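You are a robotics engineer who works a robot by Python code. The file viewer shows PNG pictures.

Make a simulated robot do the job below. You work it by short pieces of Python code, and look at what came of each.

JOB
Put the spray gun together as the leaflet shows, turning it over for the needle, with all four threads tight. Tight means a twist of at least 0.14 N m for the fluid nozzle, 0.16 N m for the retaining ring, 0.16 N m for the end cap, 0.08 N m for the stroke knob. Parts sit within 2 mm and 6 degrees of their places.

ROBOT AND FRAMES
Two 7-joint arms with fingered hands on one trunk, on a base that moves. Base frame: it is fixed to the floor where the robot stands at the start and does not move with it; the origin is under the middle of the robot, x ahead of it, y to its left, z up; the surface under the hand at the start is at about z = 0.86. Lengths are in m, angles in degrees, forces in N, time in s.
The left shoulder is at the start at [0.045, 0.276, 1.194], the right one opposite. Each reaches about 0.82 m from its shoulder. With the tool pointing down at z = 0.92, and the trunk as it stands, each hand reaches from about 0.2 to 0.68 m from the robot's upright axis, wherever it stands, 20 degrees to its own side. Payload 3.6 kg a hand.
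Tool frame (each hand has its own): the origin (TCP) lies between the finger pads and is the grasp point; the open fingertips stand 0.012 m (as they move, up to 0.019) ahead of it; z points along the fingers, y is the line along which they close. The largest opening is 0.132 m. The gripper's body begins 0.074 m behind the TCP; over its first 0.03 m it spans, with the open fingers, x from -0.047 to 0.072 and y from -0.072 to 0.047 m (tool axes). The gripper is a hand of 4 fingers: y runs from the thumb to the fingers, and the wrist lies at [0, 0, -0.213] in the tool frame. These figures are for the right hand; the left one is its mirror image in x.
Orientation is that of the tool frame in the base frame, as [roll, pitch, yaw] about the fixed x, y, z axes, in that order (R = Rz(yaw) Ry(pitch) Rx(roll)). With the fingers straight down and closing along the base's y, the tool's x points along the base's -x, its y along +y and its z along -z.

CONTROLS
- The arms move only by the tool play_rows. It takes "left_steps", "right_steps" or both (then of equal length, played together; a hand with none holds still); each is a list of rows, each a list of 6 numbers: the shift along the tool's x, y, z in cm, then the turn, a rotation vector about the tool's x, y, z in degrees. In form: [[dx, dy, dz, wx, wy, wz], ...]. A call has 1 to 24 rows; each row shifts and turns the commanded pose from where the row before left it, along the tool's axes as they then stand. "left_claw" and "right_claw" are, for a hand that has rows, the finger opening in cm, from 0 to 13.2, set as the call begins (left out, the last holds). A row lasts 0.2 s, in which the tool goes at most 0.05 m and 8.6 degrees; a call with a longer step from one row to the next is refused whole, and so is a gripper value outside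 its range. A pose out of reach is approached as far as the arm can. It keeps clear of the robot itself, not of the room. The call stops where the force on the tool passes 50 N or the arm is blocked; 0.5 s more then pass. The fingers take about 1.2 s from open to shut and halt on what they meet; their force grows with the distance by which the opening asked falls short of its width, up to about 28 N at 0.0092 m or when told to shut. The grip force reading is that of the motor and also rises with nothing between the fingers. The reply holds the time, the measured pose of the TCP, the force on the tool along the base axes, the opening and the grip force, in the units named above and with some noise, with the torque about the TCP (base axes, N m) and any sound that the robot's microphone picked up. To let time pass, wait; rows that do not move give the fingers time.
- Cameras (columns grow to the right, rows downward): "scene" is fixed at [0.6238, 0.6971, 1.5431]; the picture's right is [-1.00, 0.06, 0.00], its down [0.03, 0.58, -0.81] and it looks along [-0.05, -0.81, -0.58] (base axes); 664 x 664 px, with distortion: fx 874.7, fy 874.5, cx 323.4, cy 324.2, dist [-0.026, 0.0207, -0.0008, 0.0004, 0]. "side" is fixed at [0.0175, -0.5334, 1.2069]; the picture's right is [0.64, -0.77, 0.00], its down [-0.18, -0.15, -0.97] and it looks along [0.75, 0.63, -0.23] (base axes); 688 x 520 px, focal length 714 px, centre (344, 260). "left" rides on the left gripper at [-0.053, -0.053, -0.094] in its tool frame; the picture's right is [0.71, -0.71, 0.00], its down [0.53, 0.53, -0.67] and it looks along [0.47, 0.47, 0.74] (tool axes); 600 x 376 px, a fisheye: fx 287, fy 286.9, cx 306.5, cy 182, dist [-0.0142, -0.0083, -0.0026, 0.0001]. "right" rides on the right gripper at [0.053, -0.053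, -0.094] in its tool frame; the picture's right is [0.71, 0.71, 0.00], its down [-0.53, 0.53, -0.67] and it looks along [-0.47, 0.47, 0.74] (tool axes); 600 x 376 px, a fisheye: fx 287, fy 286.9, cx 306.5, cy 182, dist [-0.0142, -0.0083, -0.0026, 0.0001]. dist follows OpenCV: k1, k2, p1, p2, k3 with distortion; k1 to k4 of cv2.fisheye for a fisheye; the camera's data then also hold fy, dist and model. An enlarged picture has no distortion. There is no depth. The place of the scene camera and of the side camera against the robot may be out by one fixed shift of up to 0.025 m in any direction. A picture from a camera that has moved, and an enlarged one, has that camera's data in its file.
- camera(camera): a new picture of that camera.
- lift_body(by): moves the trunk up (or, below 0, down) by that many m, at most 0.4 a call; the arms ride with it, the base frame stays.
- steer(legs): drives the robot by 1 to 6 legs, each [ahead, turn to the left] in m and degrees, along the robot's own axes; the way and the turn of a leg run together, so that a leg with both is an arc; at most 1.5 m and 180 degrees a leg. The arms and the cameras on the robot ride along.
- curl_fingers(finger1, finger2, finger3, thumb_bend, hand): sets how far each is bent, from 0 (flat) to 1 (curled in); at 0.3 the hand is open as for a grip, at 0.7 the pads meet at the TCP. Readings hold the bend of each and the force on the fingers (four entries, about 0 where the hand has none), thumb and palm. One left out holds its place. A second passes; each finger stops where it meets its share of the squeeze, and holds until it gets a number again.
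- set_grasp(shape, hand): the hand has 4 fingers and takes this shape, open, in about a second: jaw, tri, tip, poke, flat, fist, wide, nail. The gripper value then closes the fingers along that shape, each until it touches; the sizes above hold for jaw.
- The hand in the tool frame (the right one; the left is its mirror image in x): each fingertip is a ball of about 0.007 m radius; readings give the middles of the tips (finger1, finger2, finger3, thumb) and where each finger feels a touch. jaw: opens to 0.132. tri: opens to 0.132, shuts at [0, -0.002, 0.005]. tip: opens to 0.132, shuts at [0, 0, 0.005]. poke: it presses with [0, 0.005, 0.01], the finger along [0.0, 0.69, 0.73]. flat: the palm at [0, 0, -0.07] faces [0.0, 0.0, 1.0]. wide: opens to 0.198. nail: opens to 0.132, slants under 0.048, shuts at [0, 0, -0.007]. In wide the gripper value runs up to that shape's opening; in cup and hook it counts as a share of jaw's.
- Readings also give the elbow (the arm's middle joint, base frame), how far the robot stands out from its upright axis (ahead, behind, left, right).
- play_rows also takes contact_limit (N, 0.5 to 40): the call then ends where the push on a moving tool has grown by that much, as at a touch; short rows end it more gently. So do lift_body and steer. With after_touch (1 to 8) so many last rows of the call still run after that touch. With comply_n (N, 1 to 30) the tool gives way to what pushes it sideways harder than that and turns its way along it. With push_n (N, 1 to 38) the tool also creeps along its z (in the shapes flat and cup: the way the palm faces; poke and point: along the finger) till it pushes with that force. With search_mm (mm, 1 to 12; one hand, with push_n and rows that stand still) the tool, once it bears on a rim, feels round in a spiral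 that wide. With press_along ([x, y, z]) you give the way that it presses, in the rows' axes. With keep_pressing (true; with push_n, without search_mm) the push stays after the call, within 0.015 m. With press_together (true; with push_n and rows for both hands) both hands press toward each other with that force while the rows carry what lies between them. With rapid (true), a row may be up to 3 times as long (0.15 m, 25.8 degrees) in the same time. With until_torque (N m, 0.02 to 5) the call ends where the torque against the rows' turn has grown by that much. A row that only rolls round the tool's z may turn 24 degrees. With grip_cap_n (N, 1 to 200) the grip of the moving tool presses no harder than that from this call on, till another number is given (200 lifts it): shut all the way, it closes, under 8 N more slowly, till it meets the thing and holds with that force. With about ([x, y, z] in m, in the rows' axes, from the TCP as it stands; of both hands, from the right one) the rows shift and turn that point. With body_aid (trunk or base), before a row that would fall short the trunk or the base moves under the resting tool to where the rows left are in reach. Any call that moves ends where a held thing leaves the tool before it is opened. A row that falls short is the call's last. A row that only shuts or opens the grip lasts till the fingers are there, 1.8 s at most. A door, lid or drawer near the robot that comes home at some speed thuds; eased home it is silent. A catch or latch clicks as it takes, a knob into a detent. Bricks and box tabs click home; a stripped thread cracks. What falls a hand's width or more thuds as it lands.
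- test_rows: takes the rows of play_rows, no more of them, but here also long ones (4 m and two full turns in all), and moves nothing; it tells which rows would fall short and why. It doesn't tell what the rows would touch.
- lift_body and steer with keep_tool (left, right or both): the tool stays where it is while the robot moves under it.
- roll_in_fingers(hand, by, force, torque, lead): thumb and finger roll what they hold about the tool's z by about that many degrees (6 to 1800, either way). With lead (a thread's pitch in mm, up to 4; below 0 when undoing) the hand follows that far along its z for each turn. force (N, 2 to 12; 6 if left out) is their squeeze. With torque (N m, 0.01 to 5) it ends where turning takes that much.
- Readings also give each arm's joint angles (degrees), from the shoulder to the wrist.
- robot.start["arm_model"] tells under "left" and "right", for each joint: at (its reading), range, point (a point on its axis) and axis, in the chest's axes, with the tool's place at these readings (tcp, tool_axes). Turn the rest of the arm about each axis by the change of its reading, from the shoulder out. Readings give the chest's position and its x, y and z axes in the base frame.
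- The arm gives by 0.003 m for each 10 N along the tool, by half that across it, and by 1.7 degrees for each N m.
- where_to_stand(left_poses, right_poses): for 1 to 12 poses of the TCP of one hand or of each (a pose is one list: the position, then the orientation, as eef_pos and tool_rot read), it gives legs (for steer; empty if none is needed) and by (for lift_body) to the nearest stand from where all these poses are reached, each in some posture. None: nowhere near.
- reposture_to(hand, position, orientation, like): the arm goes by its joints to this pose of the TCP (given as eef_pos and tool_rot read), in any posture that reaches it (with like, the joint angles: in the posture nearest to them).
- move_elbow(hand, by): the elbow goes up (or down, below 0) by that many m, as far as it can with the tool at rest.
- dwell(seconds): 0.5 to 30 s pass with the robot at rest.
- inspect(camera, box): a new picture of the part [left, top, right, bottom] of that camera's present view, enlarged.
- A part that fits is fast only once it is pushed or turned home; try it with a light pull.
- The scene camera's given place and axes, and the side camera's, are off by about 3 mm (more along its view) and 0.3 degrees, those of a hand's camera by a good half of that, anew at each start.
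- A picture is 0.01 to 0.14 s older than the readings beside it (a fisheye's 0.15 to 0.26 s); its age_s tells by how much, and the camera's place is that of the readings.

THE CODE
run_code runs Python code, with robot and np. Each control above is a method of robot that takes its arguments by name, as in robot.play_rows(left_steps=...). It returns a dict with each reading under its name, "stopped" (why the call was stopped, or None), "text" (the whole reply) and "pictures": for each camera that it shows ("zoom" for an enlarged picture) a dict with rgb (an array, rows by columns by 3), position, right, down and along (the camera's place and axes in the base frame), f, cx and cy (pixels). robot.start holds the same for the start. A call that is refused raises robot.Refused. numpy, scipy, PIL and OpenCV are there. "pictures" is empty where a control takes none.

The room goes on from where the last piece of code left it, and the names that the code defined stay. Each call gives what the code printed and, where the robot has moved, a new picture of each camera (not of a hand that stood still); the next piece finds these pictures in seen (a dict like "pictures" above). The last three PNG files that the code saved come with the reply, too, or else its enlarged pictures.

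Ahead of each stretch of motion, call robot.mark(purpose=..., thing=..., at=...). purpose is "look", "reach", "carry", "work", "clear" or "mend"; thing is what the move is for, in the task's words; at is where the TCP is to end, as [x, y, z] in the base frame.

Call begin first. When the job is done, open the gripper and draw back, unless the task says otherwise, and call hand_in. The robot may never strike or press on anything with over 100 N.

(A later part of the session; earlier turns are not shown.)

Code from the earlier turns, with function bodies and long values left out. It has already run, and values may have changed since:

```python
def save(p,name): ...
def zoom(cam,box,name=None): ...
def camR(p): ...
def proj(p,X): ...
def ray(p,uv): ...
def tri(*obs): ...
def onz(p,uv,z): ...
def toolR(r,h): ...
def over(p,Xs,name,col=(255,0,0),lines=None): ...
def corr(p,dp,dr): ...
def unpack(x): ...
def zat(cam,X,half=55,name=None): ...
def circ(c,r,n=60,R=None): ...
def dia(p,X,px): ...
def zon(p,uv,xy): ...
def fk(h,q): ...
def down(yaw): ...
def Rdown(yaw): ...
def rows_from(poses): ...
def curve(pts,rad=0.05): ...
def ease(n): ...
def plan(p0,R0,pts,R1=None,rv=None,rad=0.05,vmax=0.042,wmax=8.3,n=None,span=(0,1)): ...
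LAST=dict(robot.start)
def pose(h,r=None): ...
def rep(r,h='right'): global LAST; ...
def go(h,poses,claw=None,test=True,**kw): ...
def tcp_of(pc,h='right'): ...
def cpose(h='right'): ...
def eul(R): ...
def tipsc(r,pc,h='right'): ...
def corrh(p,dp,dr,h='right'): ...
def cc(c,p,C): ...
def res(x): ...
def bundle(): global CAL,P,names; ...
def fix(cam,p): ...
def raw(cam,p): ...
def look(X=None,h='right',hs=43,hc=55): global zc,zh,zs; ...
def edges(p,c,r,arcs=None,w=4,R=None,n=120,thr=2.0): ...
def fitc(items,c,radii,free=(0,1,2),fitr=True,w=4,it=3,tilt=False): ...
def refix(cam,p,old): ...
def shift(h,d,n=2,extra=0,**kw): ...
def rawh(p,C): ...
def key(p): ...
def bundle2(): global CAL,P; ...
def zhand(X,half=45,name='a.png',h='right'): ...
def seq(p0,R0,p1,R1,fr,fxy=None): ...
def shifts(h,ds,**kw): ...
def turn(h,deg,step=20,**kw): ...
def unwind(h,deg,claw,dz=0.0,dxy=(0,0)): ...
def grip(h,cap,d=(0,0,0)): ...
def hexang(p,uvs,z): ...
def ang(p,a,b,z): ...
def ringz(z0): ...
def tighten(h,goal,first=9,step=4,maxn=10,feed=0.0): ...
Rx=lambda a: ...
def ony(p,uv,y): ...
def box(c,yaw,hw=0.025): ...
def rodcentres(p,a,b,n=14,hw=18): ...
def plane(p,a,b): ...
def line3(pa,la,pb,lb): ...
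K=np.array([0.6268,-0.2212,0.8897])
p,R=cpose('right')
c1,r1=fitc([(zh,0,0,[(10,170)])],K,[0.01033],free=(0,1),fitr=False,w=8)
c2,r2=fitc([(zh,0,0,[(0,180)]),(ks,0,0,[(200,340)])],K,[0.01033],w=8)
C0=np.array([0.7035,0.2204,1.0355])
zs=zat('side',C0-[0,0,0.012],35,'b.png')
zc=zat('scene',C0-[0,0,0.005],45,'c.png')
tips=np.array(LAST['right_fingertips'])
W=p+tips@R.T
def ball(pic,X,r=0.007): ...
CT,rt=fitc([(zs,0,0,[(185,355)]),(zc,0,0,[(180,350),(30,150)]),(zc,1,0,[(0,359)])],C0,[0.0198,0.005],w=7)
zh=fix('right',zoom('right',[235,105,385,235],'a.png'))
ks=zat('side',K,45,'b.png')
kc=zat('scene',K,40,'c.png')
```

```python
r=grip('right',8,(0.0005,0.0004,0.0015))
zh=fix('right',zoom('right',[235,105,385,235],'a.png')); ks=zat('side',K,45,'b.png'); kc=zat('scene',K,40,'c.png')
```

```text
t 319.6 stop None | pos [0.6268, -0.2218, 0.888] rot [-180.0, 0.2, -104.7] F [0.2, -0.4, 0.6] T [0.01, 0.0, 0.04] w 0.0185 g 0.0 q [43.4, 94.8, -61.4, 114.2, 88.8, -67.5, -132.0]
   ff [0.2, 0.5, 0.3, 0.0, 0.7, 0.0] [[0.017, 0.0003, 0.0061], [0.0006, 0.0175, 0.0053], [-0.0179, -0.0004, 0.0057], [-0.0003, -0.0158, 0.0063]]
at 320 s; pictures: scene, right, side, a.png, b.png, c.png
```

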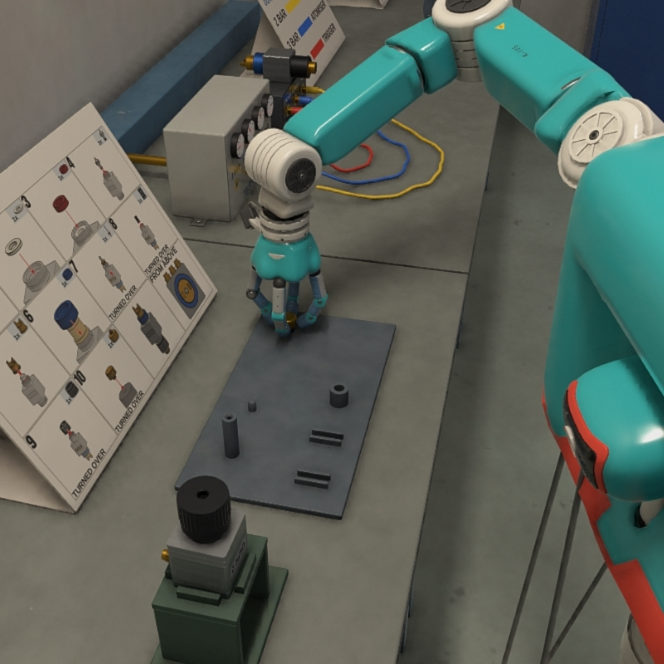

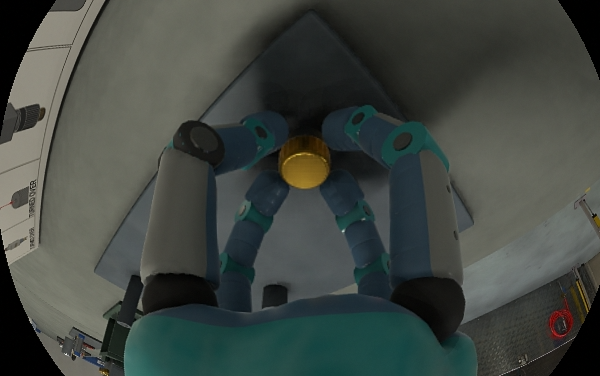

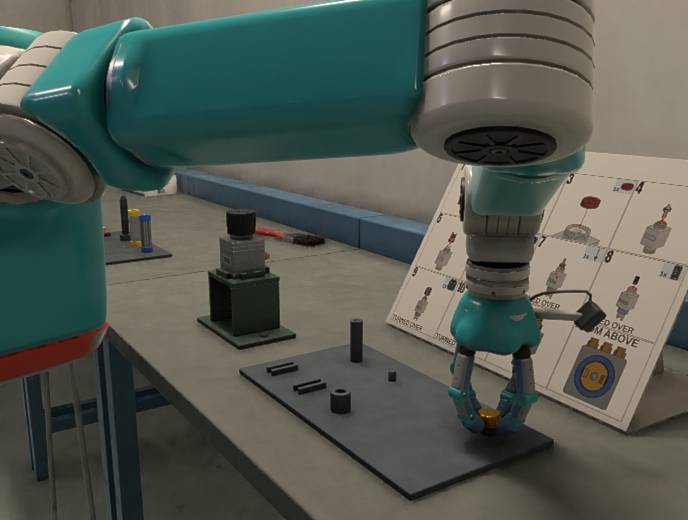

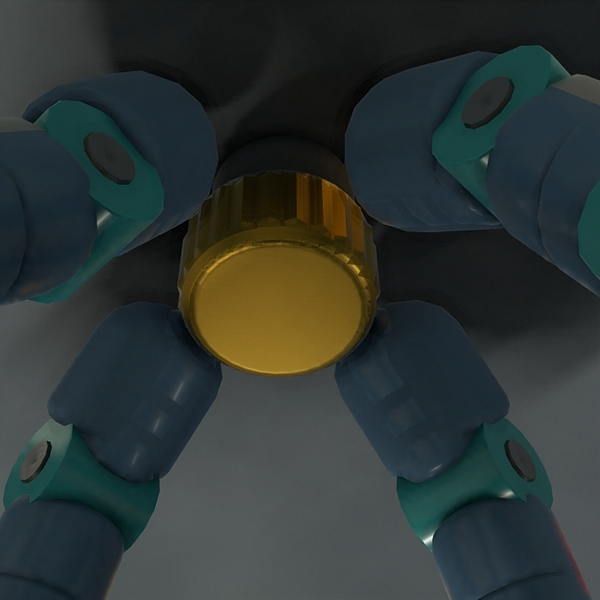

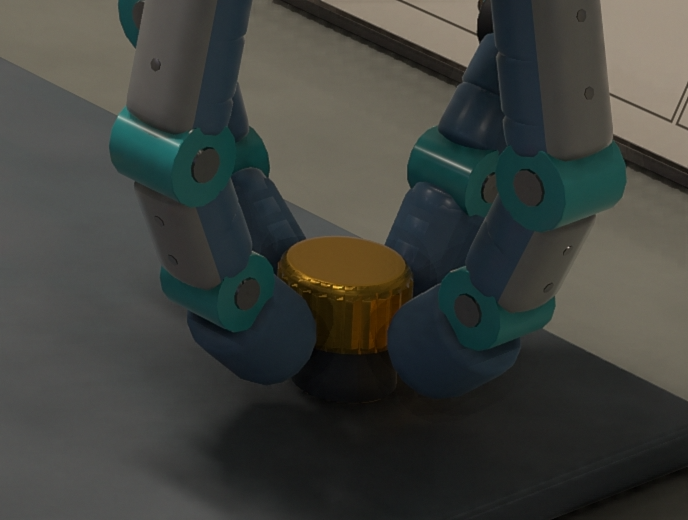

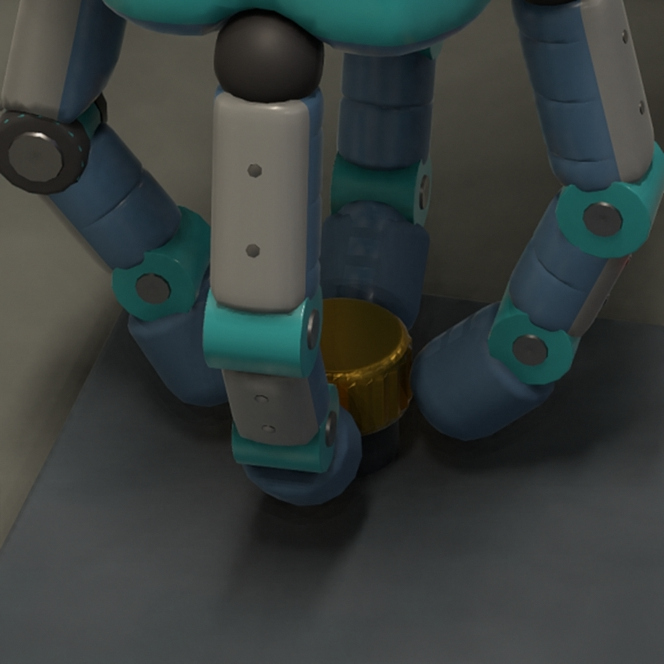

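```python
robot.mark(purpose='carry',thing='stroke knob',at=[0.7025,0.2205,1.060])
r=shifts('right',[[0,0,0],[0,0,0.003],[0,0,0.006],[0,0,0.009],[0,0,0.012]])
print(r['right_finger forces'])
zh=fix('right',zoom('right',[235,105,385,235],'a.png')); ks=zat('side',K+[0,0,0.018],45,'b.png'); kc=zat('scene',K+[0,0,0.018],40,'c.png')
```

```text
t 321.1 stop None | pos [0.6256, -0.2224, 0.9199] rot [-180.0, 0.2, -104.8] F [0.5, 0.4, -1.3] T [0.03, 0.02, 0.01] w 0.0168 g 8.0 q [45.4, 97.6, -59.3, 115.8, 92.3, -70.5, -132.6]
[6.6, 7.5, 6.7, 0.0, 8.3, 0.0]
at 321 s; pictures: scene, right, side, a.png, b.png, c.png
```

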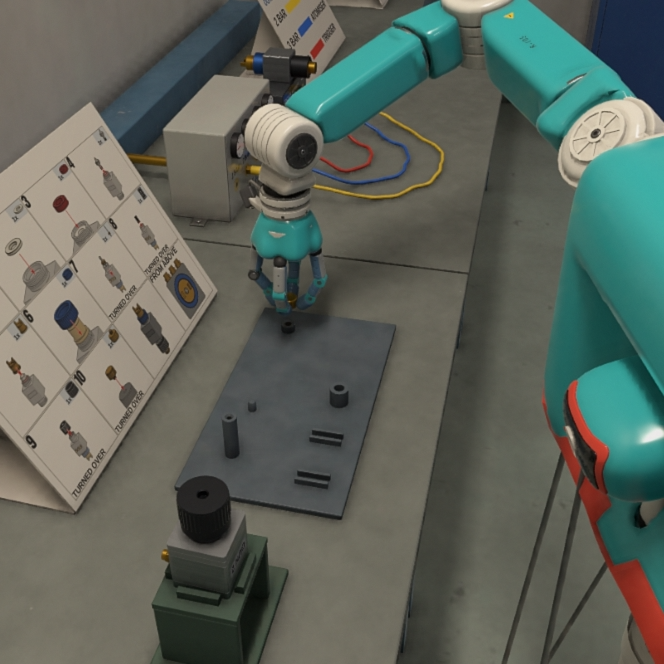

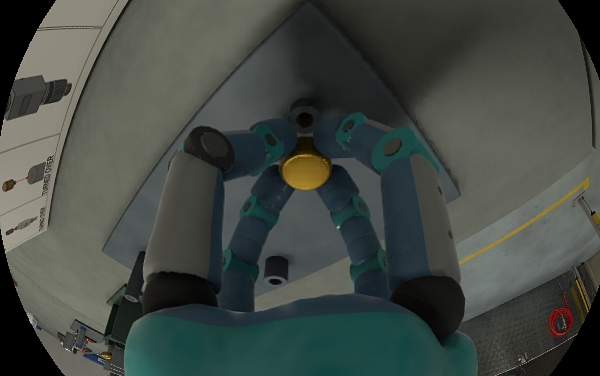

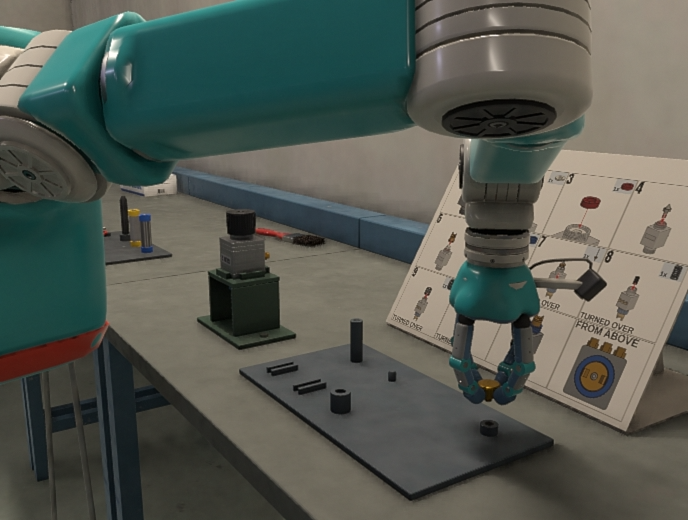

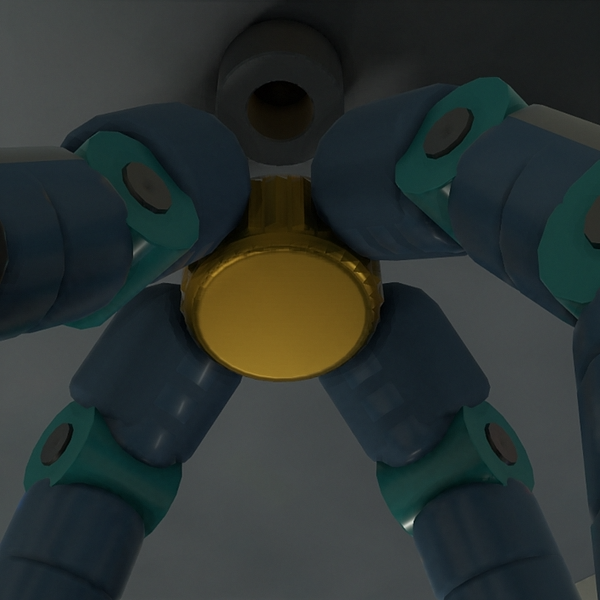

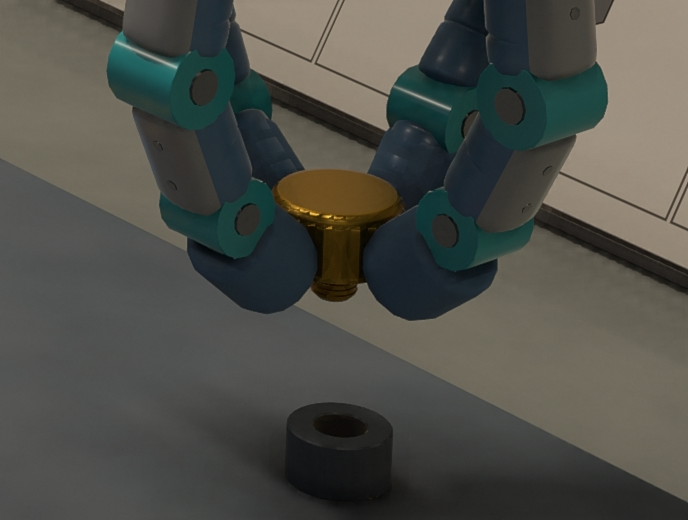

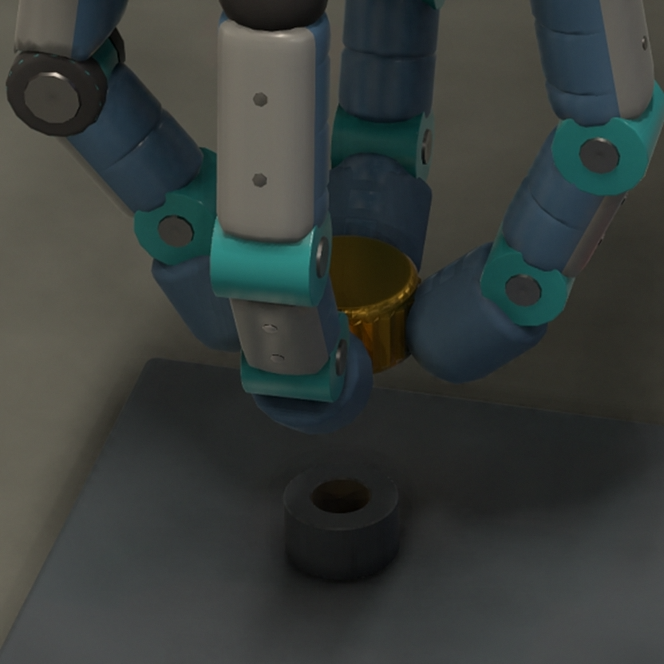

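```python
p,R=cpose('right'); print(p,eul(R))
ck,rk=fitc([(ks,0,0,[(200,340)]),(kc,0,0,[(270,350)]),(zh,0,0,[(20,160)])],[0.6257,-0.2215,0.9215],[0.01033],fitr=False,w=8)
print('tool',R.T@(ck-p))
k2=zat('side',ck-[0,0,0.012],25,'b.png')
over(k2,None,'a.png',lines=[circ(ck,0.01033),circ(ck-[0,0,0.012],0.0105),circ(ck-[0,0,0.018],0.004),circ(ck-[0,0,0.020],0.0035)])
```

```text
[ 0.626  -0.2206  0.9183] [-179.9844    0.2033 -104.7742]
fit [ 625.72 -219.97  920.79] dia [20.66] n [28, 25, 37] med 0.52 
tool [-0.0005  0.0004 -0.0025]
at 321 s; pictures: b.png, a.png
```

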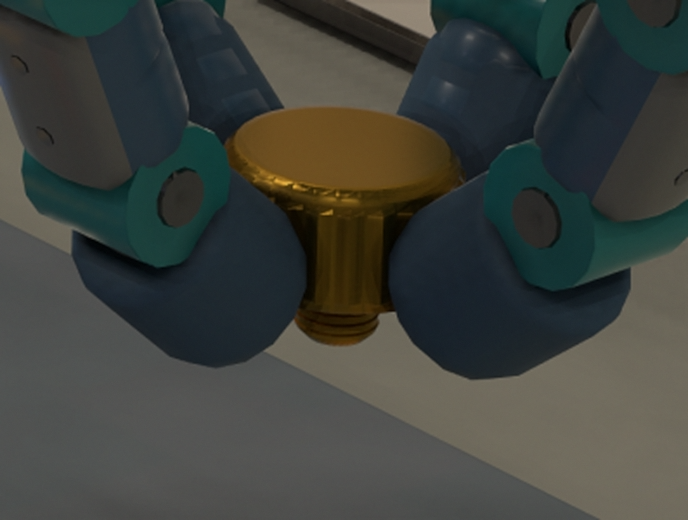

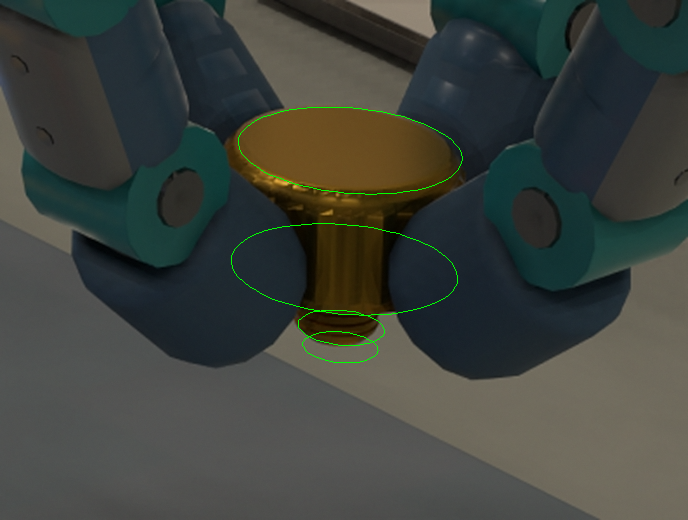

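```python
p,R=pose('right')
tgt=np.array([0.7028,0.2203,1.0550])
robot.mark(purpose='carry',thing='stroke knob',at=list(map(float,tgt)))
poses=plan(p,R,[[0.632,-0.19,1.00],[0.685,0.10,1.095],tgt+[0,0,0.04],tgt],R1=Rdown(77),rad=0.04)
for q_,_ in poses: print(np.round(q_,3),end=' ')
r=go('right',poses)
look(CT+[0,0,0.008],hs=30,hc=45)
p,R=cpose('right'); print(p,eul(R))
```

```text
[ 0.626 -0.222  0.92 ] [ 0.627 -0.217  0.934] [ 0.629 -0.204  0.965] [ 0.634 -0.179  0.998] [ 0.641 -0.143  1.016] [ 0.648 -0.104  1.028] [ 0.655 -0.065  1.041] [ 0.662 -0.026  1.054] [0.669 0.013 1.067] [0.676 0.052 1.079] [0.683 0.092 1.09 ] [0.69  0.133 1.095] [0.696 0.174 1.095] [0.702 0.214 1.088] [0.703 0.22  1.065] [0.703 0.22  1.055] t 324.6 stop None | pos [0.7053, 0.2212, 1.0553] rot [-179.8, 0.1, -103.1] F [0.6, 0.2, -0.8] T [0.01, 0.0, -0.03] w 0.0169 g 8.5 q [94.5, 28.8, -67.1, 86.9, 95.9, -96.9, -87.4]
[0.7057 0.222  1.0546] [-179.9418    0.0816 -103.244 ]
at 325 s; pictures: scene, right, side, a.png, b.png, c.png
```

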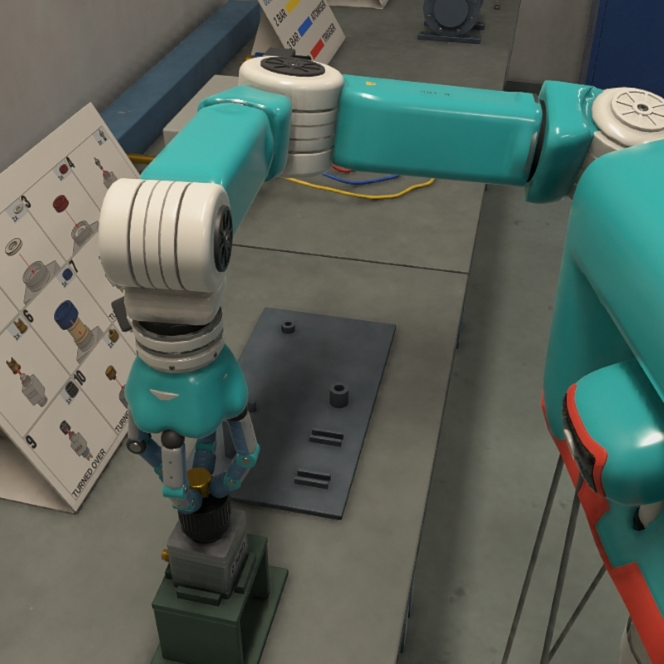

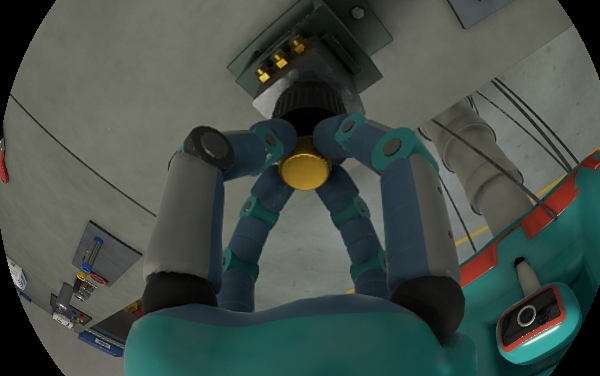

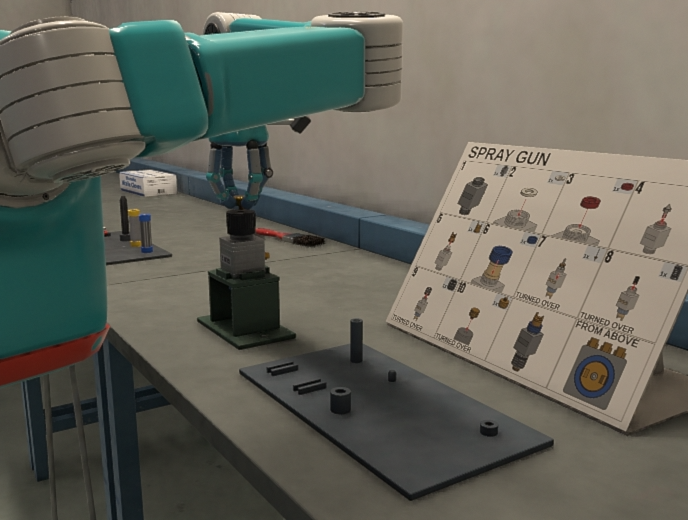

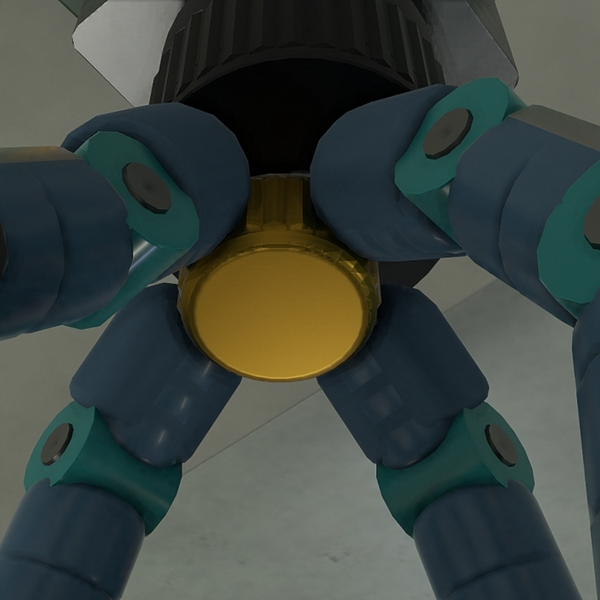

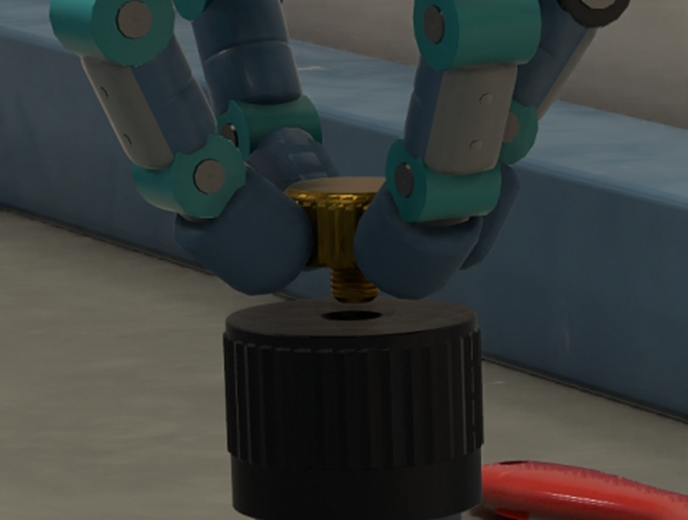

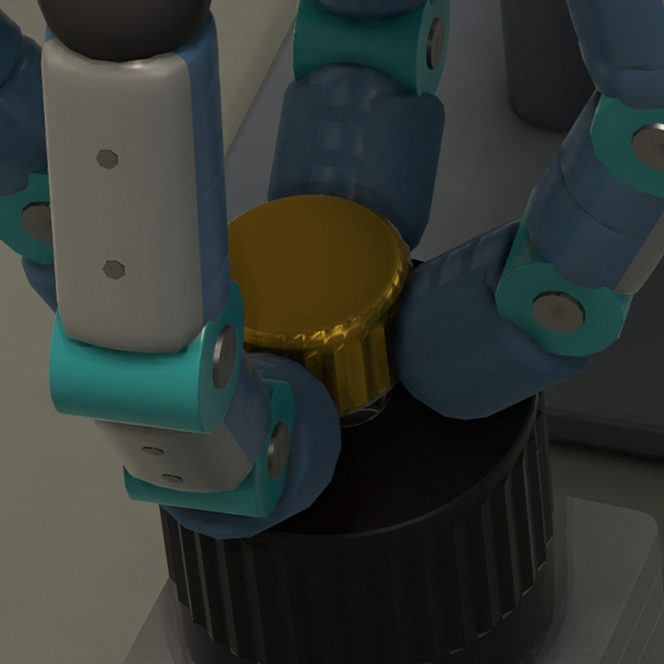

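```python
ck,rk=fitc([(zs,0,0,[(190,330)]),(zc,0,0,[(215,345)]),(zh,0,0,[(20,160)])],[0.7052,0.2222,1.0565],[0.01033],fitr=False,w=8)
print('tool',R.T@(ck-p),'offset',ck-CT)
ck2,rk=fitc([(zs,0,0,[(190,330)]),(zc,0,0,[(215,345)]),(zs,1,-0.0188,[(20,160)])],ck,[0.01033,0.003],fitr=False,w=4)
L=[circ(ck,0.01033),circ(ck-[0,0,0.012],0.0105),circ(ck-[0,0,0.018],0.004),circ(CT,0.02),circ(CT,0.005)]
over(zs,None,'a.png',lines=L); over(zc,None,'b.png',lines=L); over(zh,None,'c.png',lines=L)
```

```text
fit [ 705.24  223.4  1056.29] dia [20.66] n [16, 31, 37] med 0.61 
tool [-0.0013  0.0007 -0.0017] offset [0.0021 0.0022 0.0209]
fit [ 705.41  223.23 1056.19] dia [20.66  6.  ] n [16, 34, 16] med 0.25
at 325 s; pictures: a.png, b.png, c.png
```

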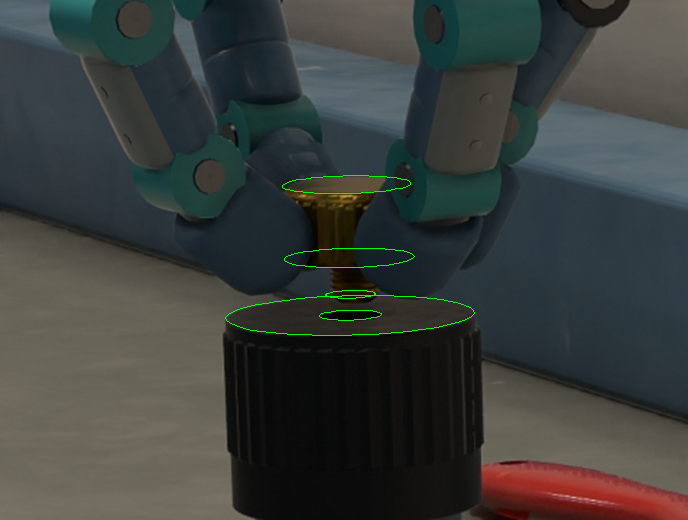

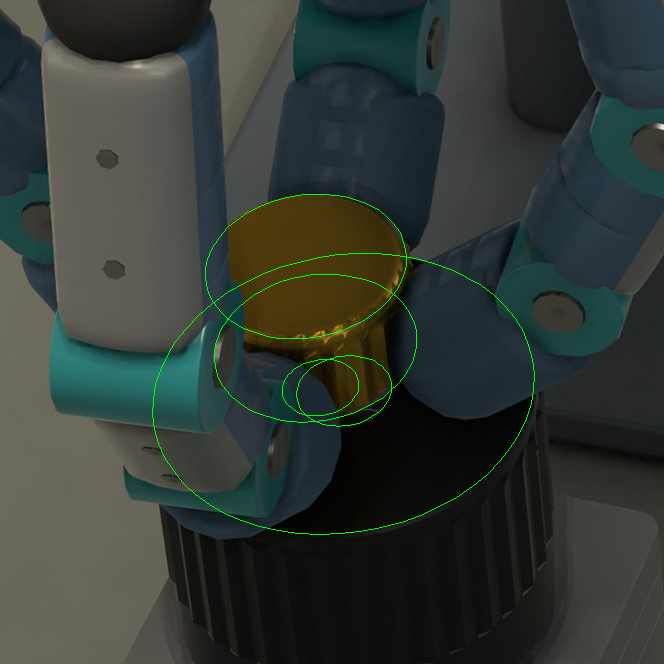

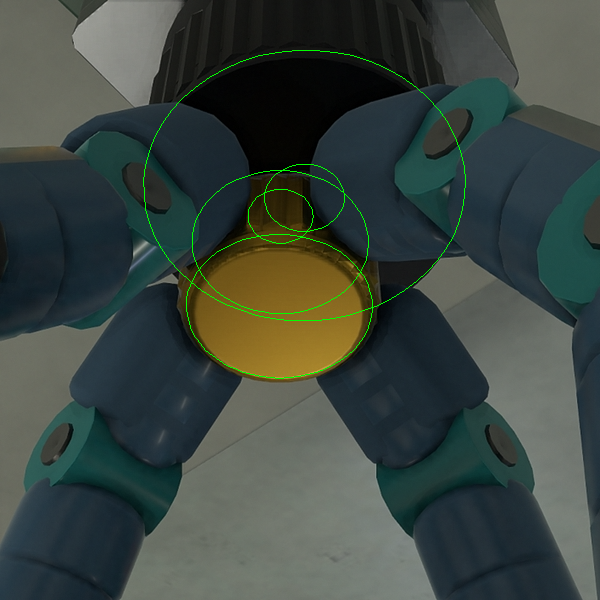

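```python
r=shifts('right',[[-0.0012,-0.0010,0],[-0.0010,-0.0009,-0.0007]])
look(CT+[0,0,0.008],hs=30,hc=45)
ck2,rk=fitc([(zs,0,0,[(190,330)]),(zc,0,0,[(215,345)]),(zs,1,-0.0188,[(20,160)])],ck2+[-0.0022,-0.0019,-0.0007],[0.01033,0.003],fitr=False,w=7)
print(ck2-CT)
L=[circ(ck2,0.01033),circ(CT,0.02)]
over(zc,None,'c.png',lines=L)
```

```text
t 325.2 stop None | pos [0.7019, 0.2193, 1.0533] rot [-179.8, 0.1, -103.1] F [0.6, 0.9, 0.2] T [0.0, -0.01, 0.0] w 0.0169 g 8.3 q [94.2, 29.3, -67.0, 87.9, 95.9, -96.8, -87.0]
fit [ 703.09  221.38 1055.02] dia [20.66  6.  ] n [16, 33, 16] med 0.48 
[-0.      0.0001  0.0197]
at 325 s; pictures: scene, side, a.png, b.png, c.png
```

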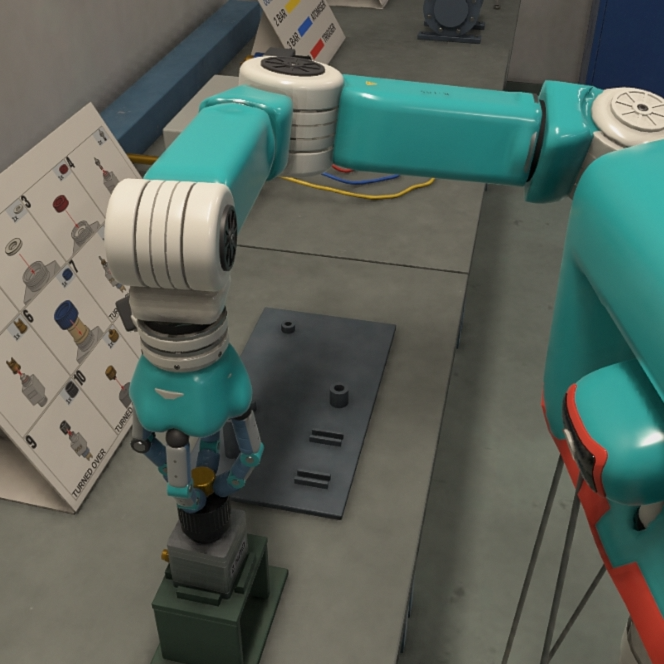

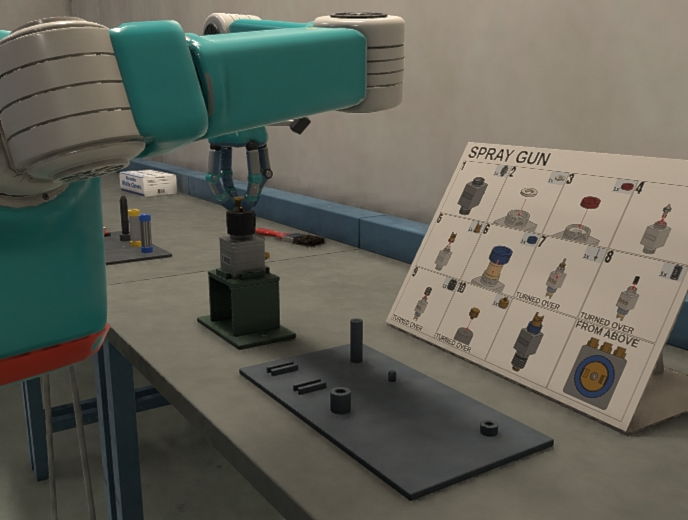

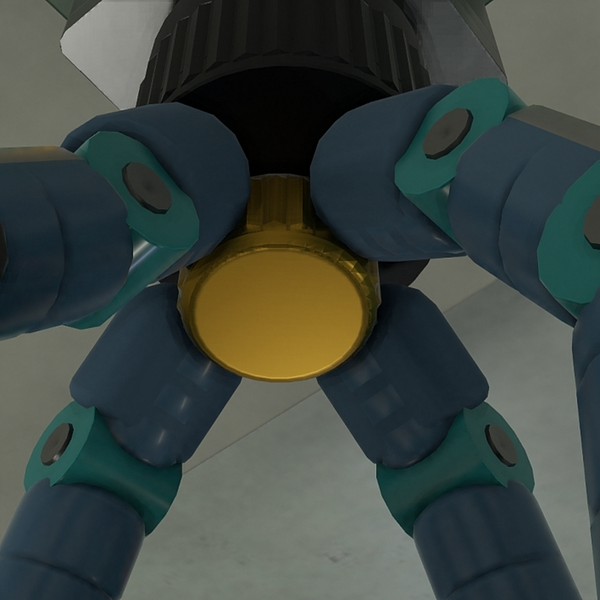

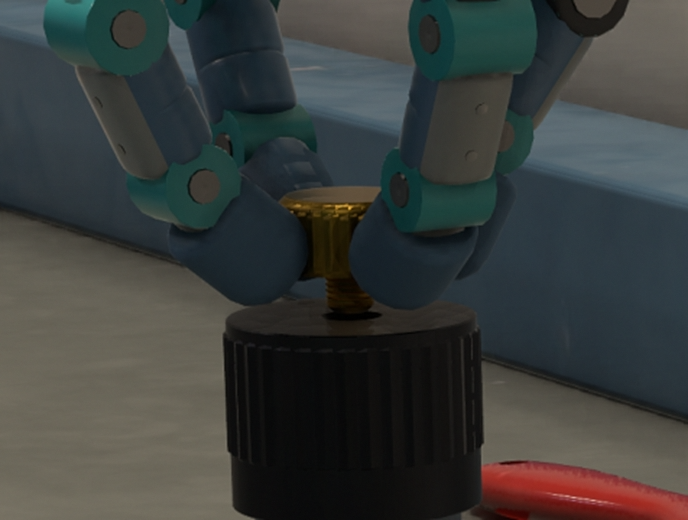

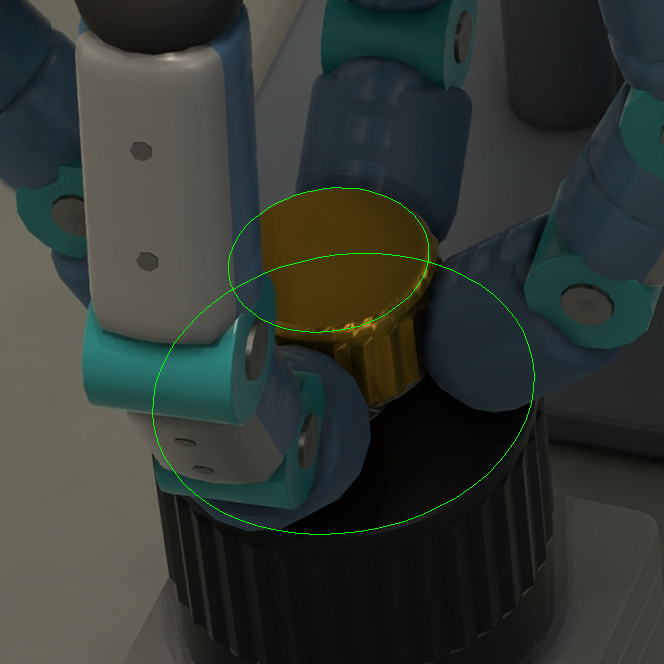

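```python
r=shifts('right',[[0.0005,0,-0.0005]]+[[0,0,-0.0008]]*7,contact_limit=3)
print(r['text'].split('clock')[0], r['right_finger forces'])
look(CT+[0,0,0.008],hs=30,hc=45)
```

```text
t 327.4 stop stopped in row 8 (right hand): the force on the tool changed by as much as was asked; the commanded pose now lies on the row's line, as far along as the tool got | pos [0.7032, 0.2195, 1.05] rot [-179.7, 0.1, -103.1] F [0.4, -0.3, 0.1] T [0.01, -0.07, 0.02] w 0.0172 g 7.9 q [93.8, 29.2, -67.2, 88.0, 95.5, -96.5, -86.9]
 [7.3, 8.0, 7.2, 0.0, 8.7, 0.0]
at 327 s; pictures: scene, right, side, a.png, b.png, c.png
```

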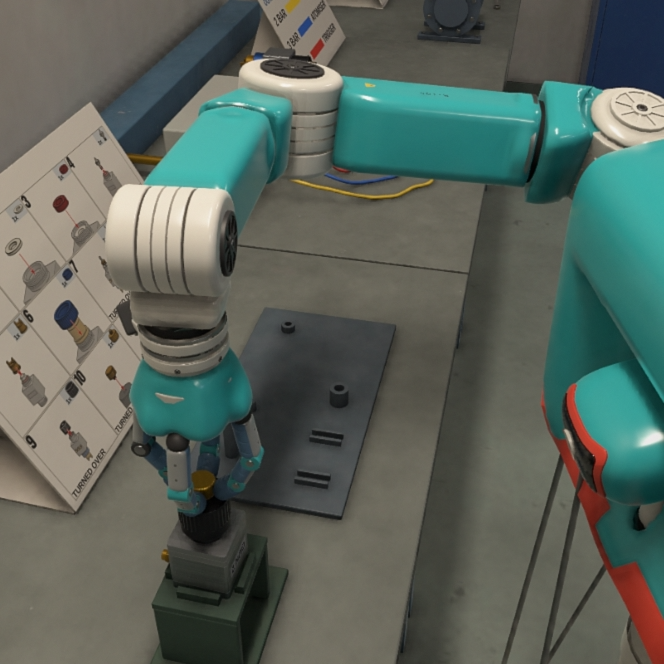

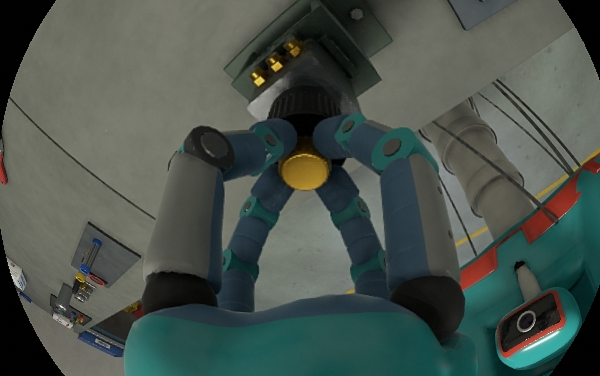

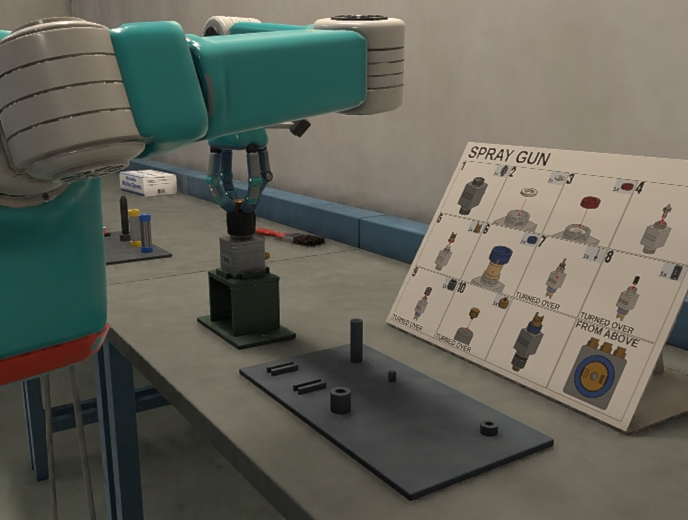

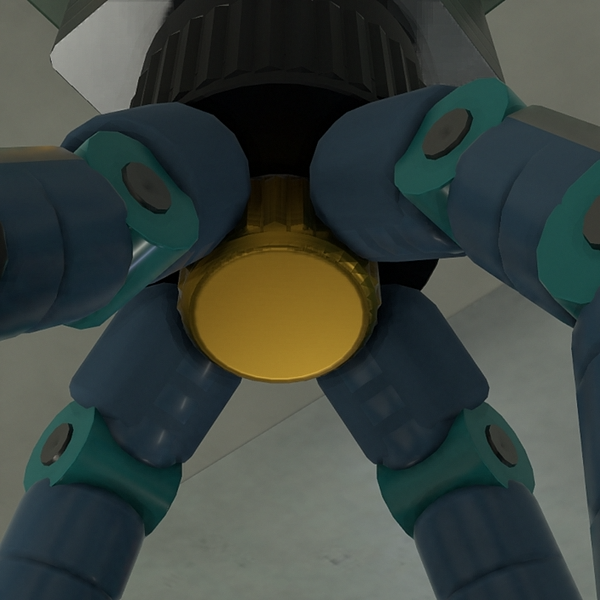

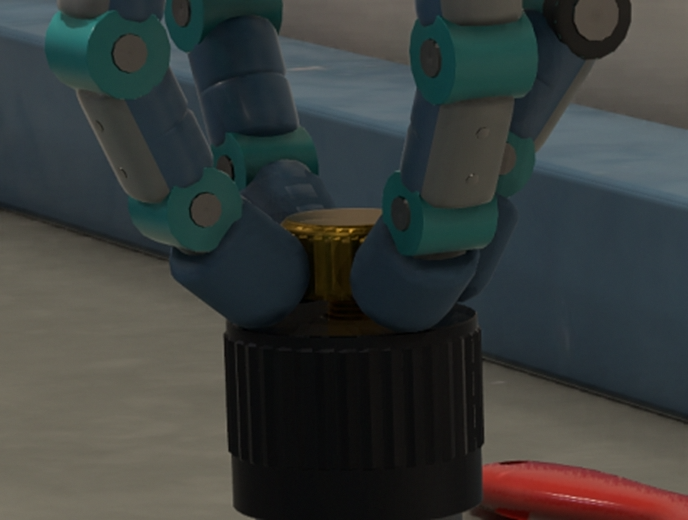

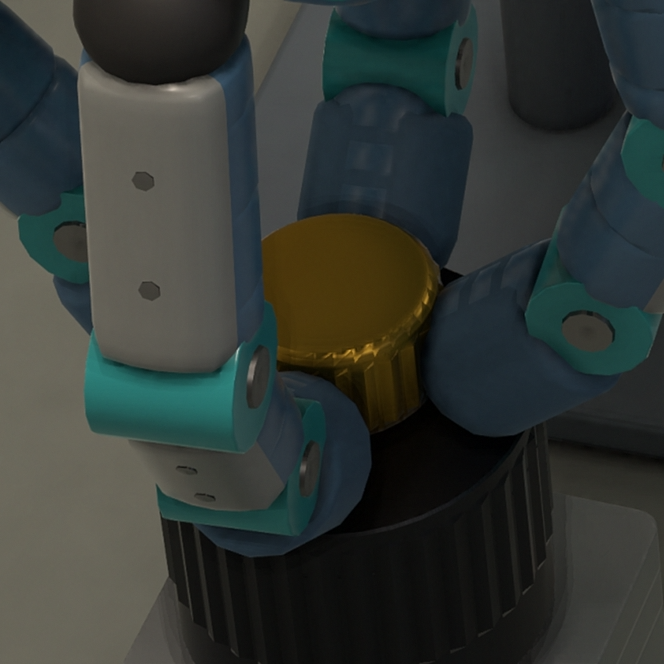

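```python
robot.mark(purpose='reach',thing='stroke knob',at=[0.7032,0.2198,1.0528])
r=unwind('right',75,2.9,dz=0.0026,dxy=(0.0002,0.0002))
look(CT+[0,0,0.008],hs=30,hc=45)
```

```text
t 329.9 stop None | pos [0.7024, 0.218, 1.0524] rot [-180.0, -0.2, -28.3] F [0.9, -1.0, -0.1] T [0.0, 0.03, 0.0] w 0.0286 g 0.0 q [92.5, 28.4, -65.0, 87.7, 93.9, -98.5, -161.9]
at 330 s; pictures: scene, right, side, a.png, b.png, c.png
```

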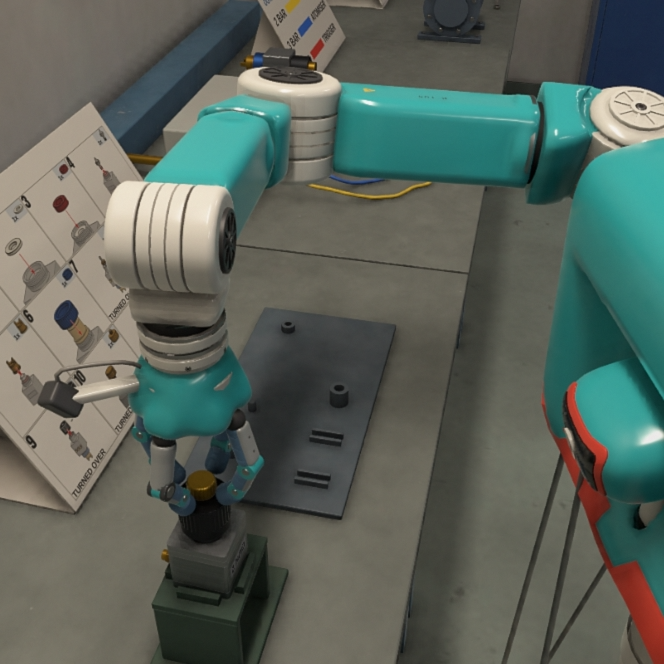

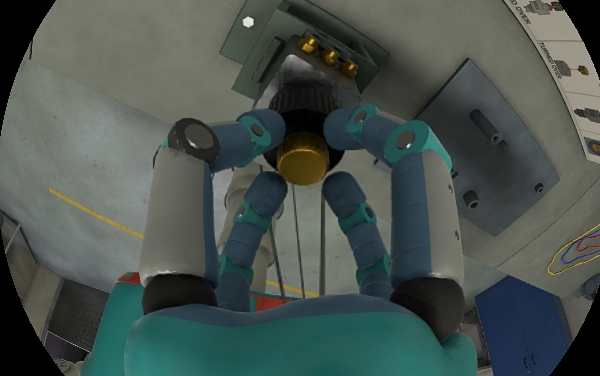

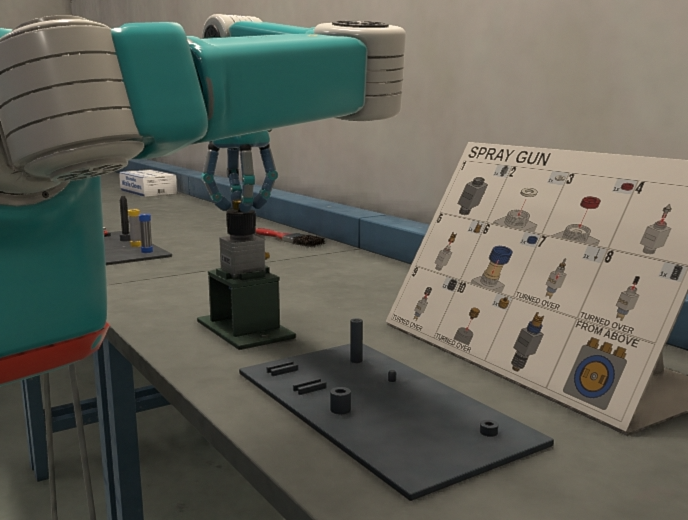

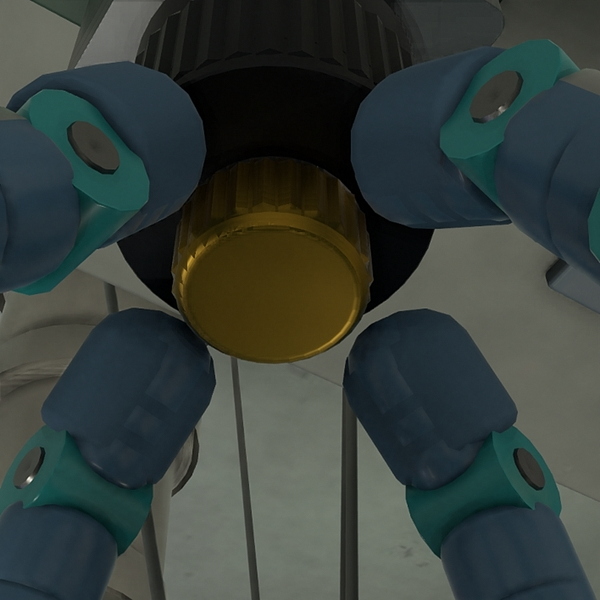

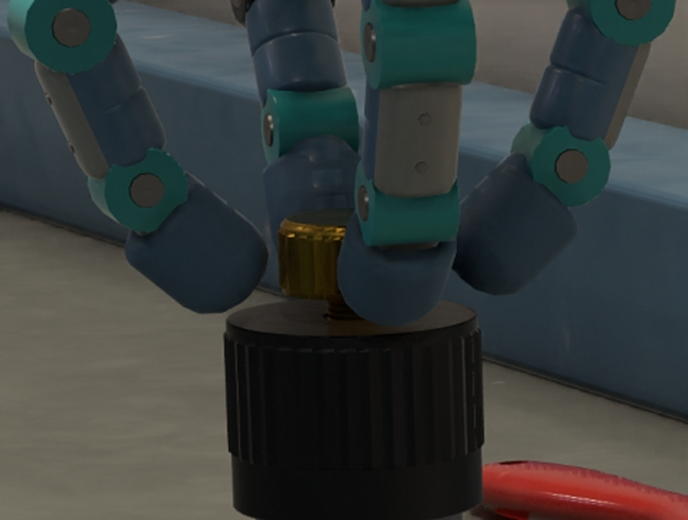

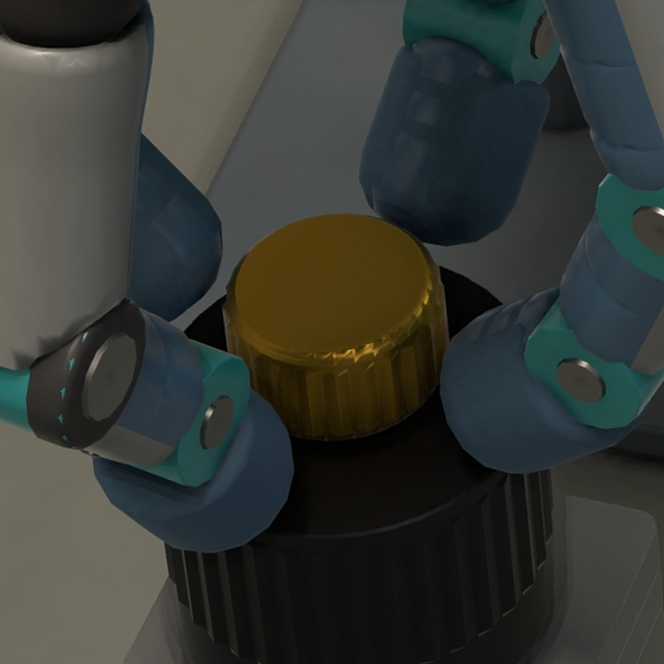

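```python
robot.mark(purpose='work',thing='stroke knob',at=[0.7022,0.2195,1.0515])
r=rep(robot.play_rows(right_steps=[[-0.11,-0.09,-0.03,0,0,0],[0]*6,[0]*6,[0]*6],right_claw=0,grip_cap_n=8),'right'); print(r['right_finger forces'])
look(CT+[0,0,0.008],hs=30,hc=45)
```

```text
t 331.5 stop None | pos [0.7019, 0.2192, 1.0527] rot [-180.0, -0.1, -28.3] F [1.7, -0.6, 0.1] T [0.02, 0.02, 0.0] w 0.0171 g 5.7 q [92.5, 28.2, -65.0, 87.7, 94.0, -98.5, -161.6]
[5.5, 4.8, 4.5, 0.1, 5.7, 0.0]
at 331 s; pictures: scene, right, side, a.png, b.png, c.png
```

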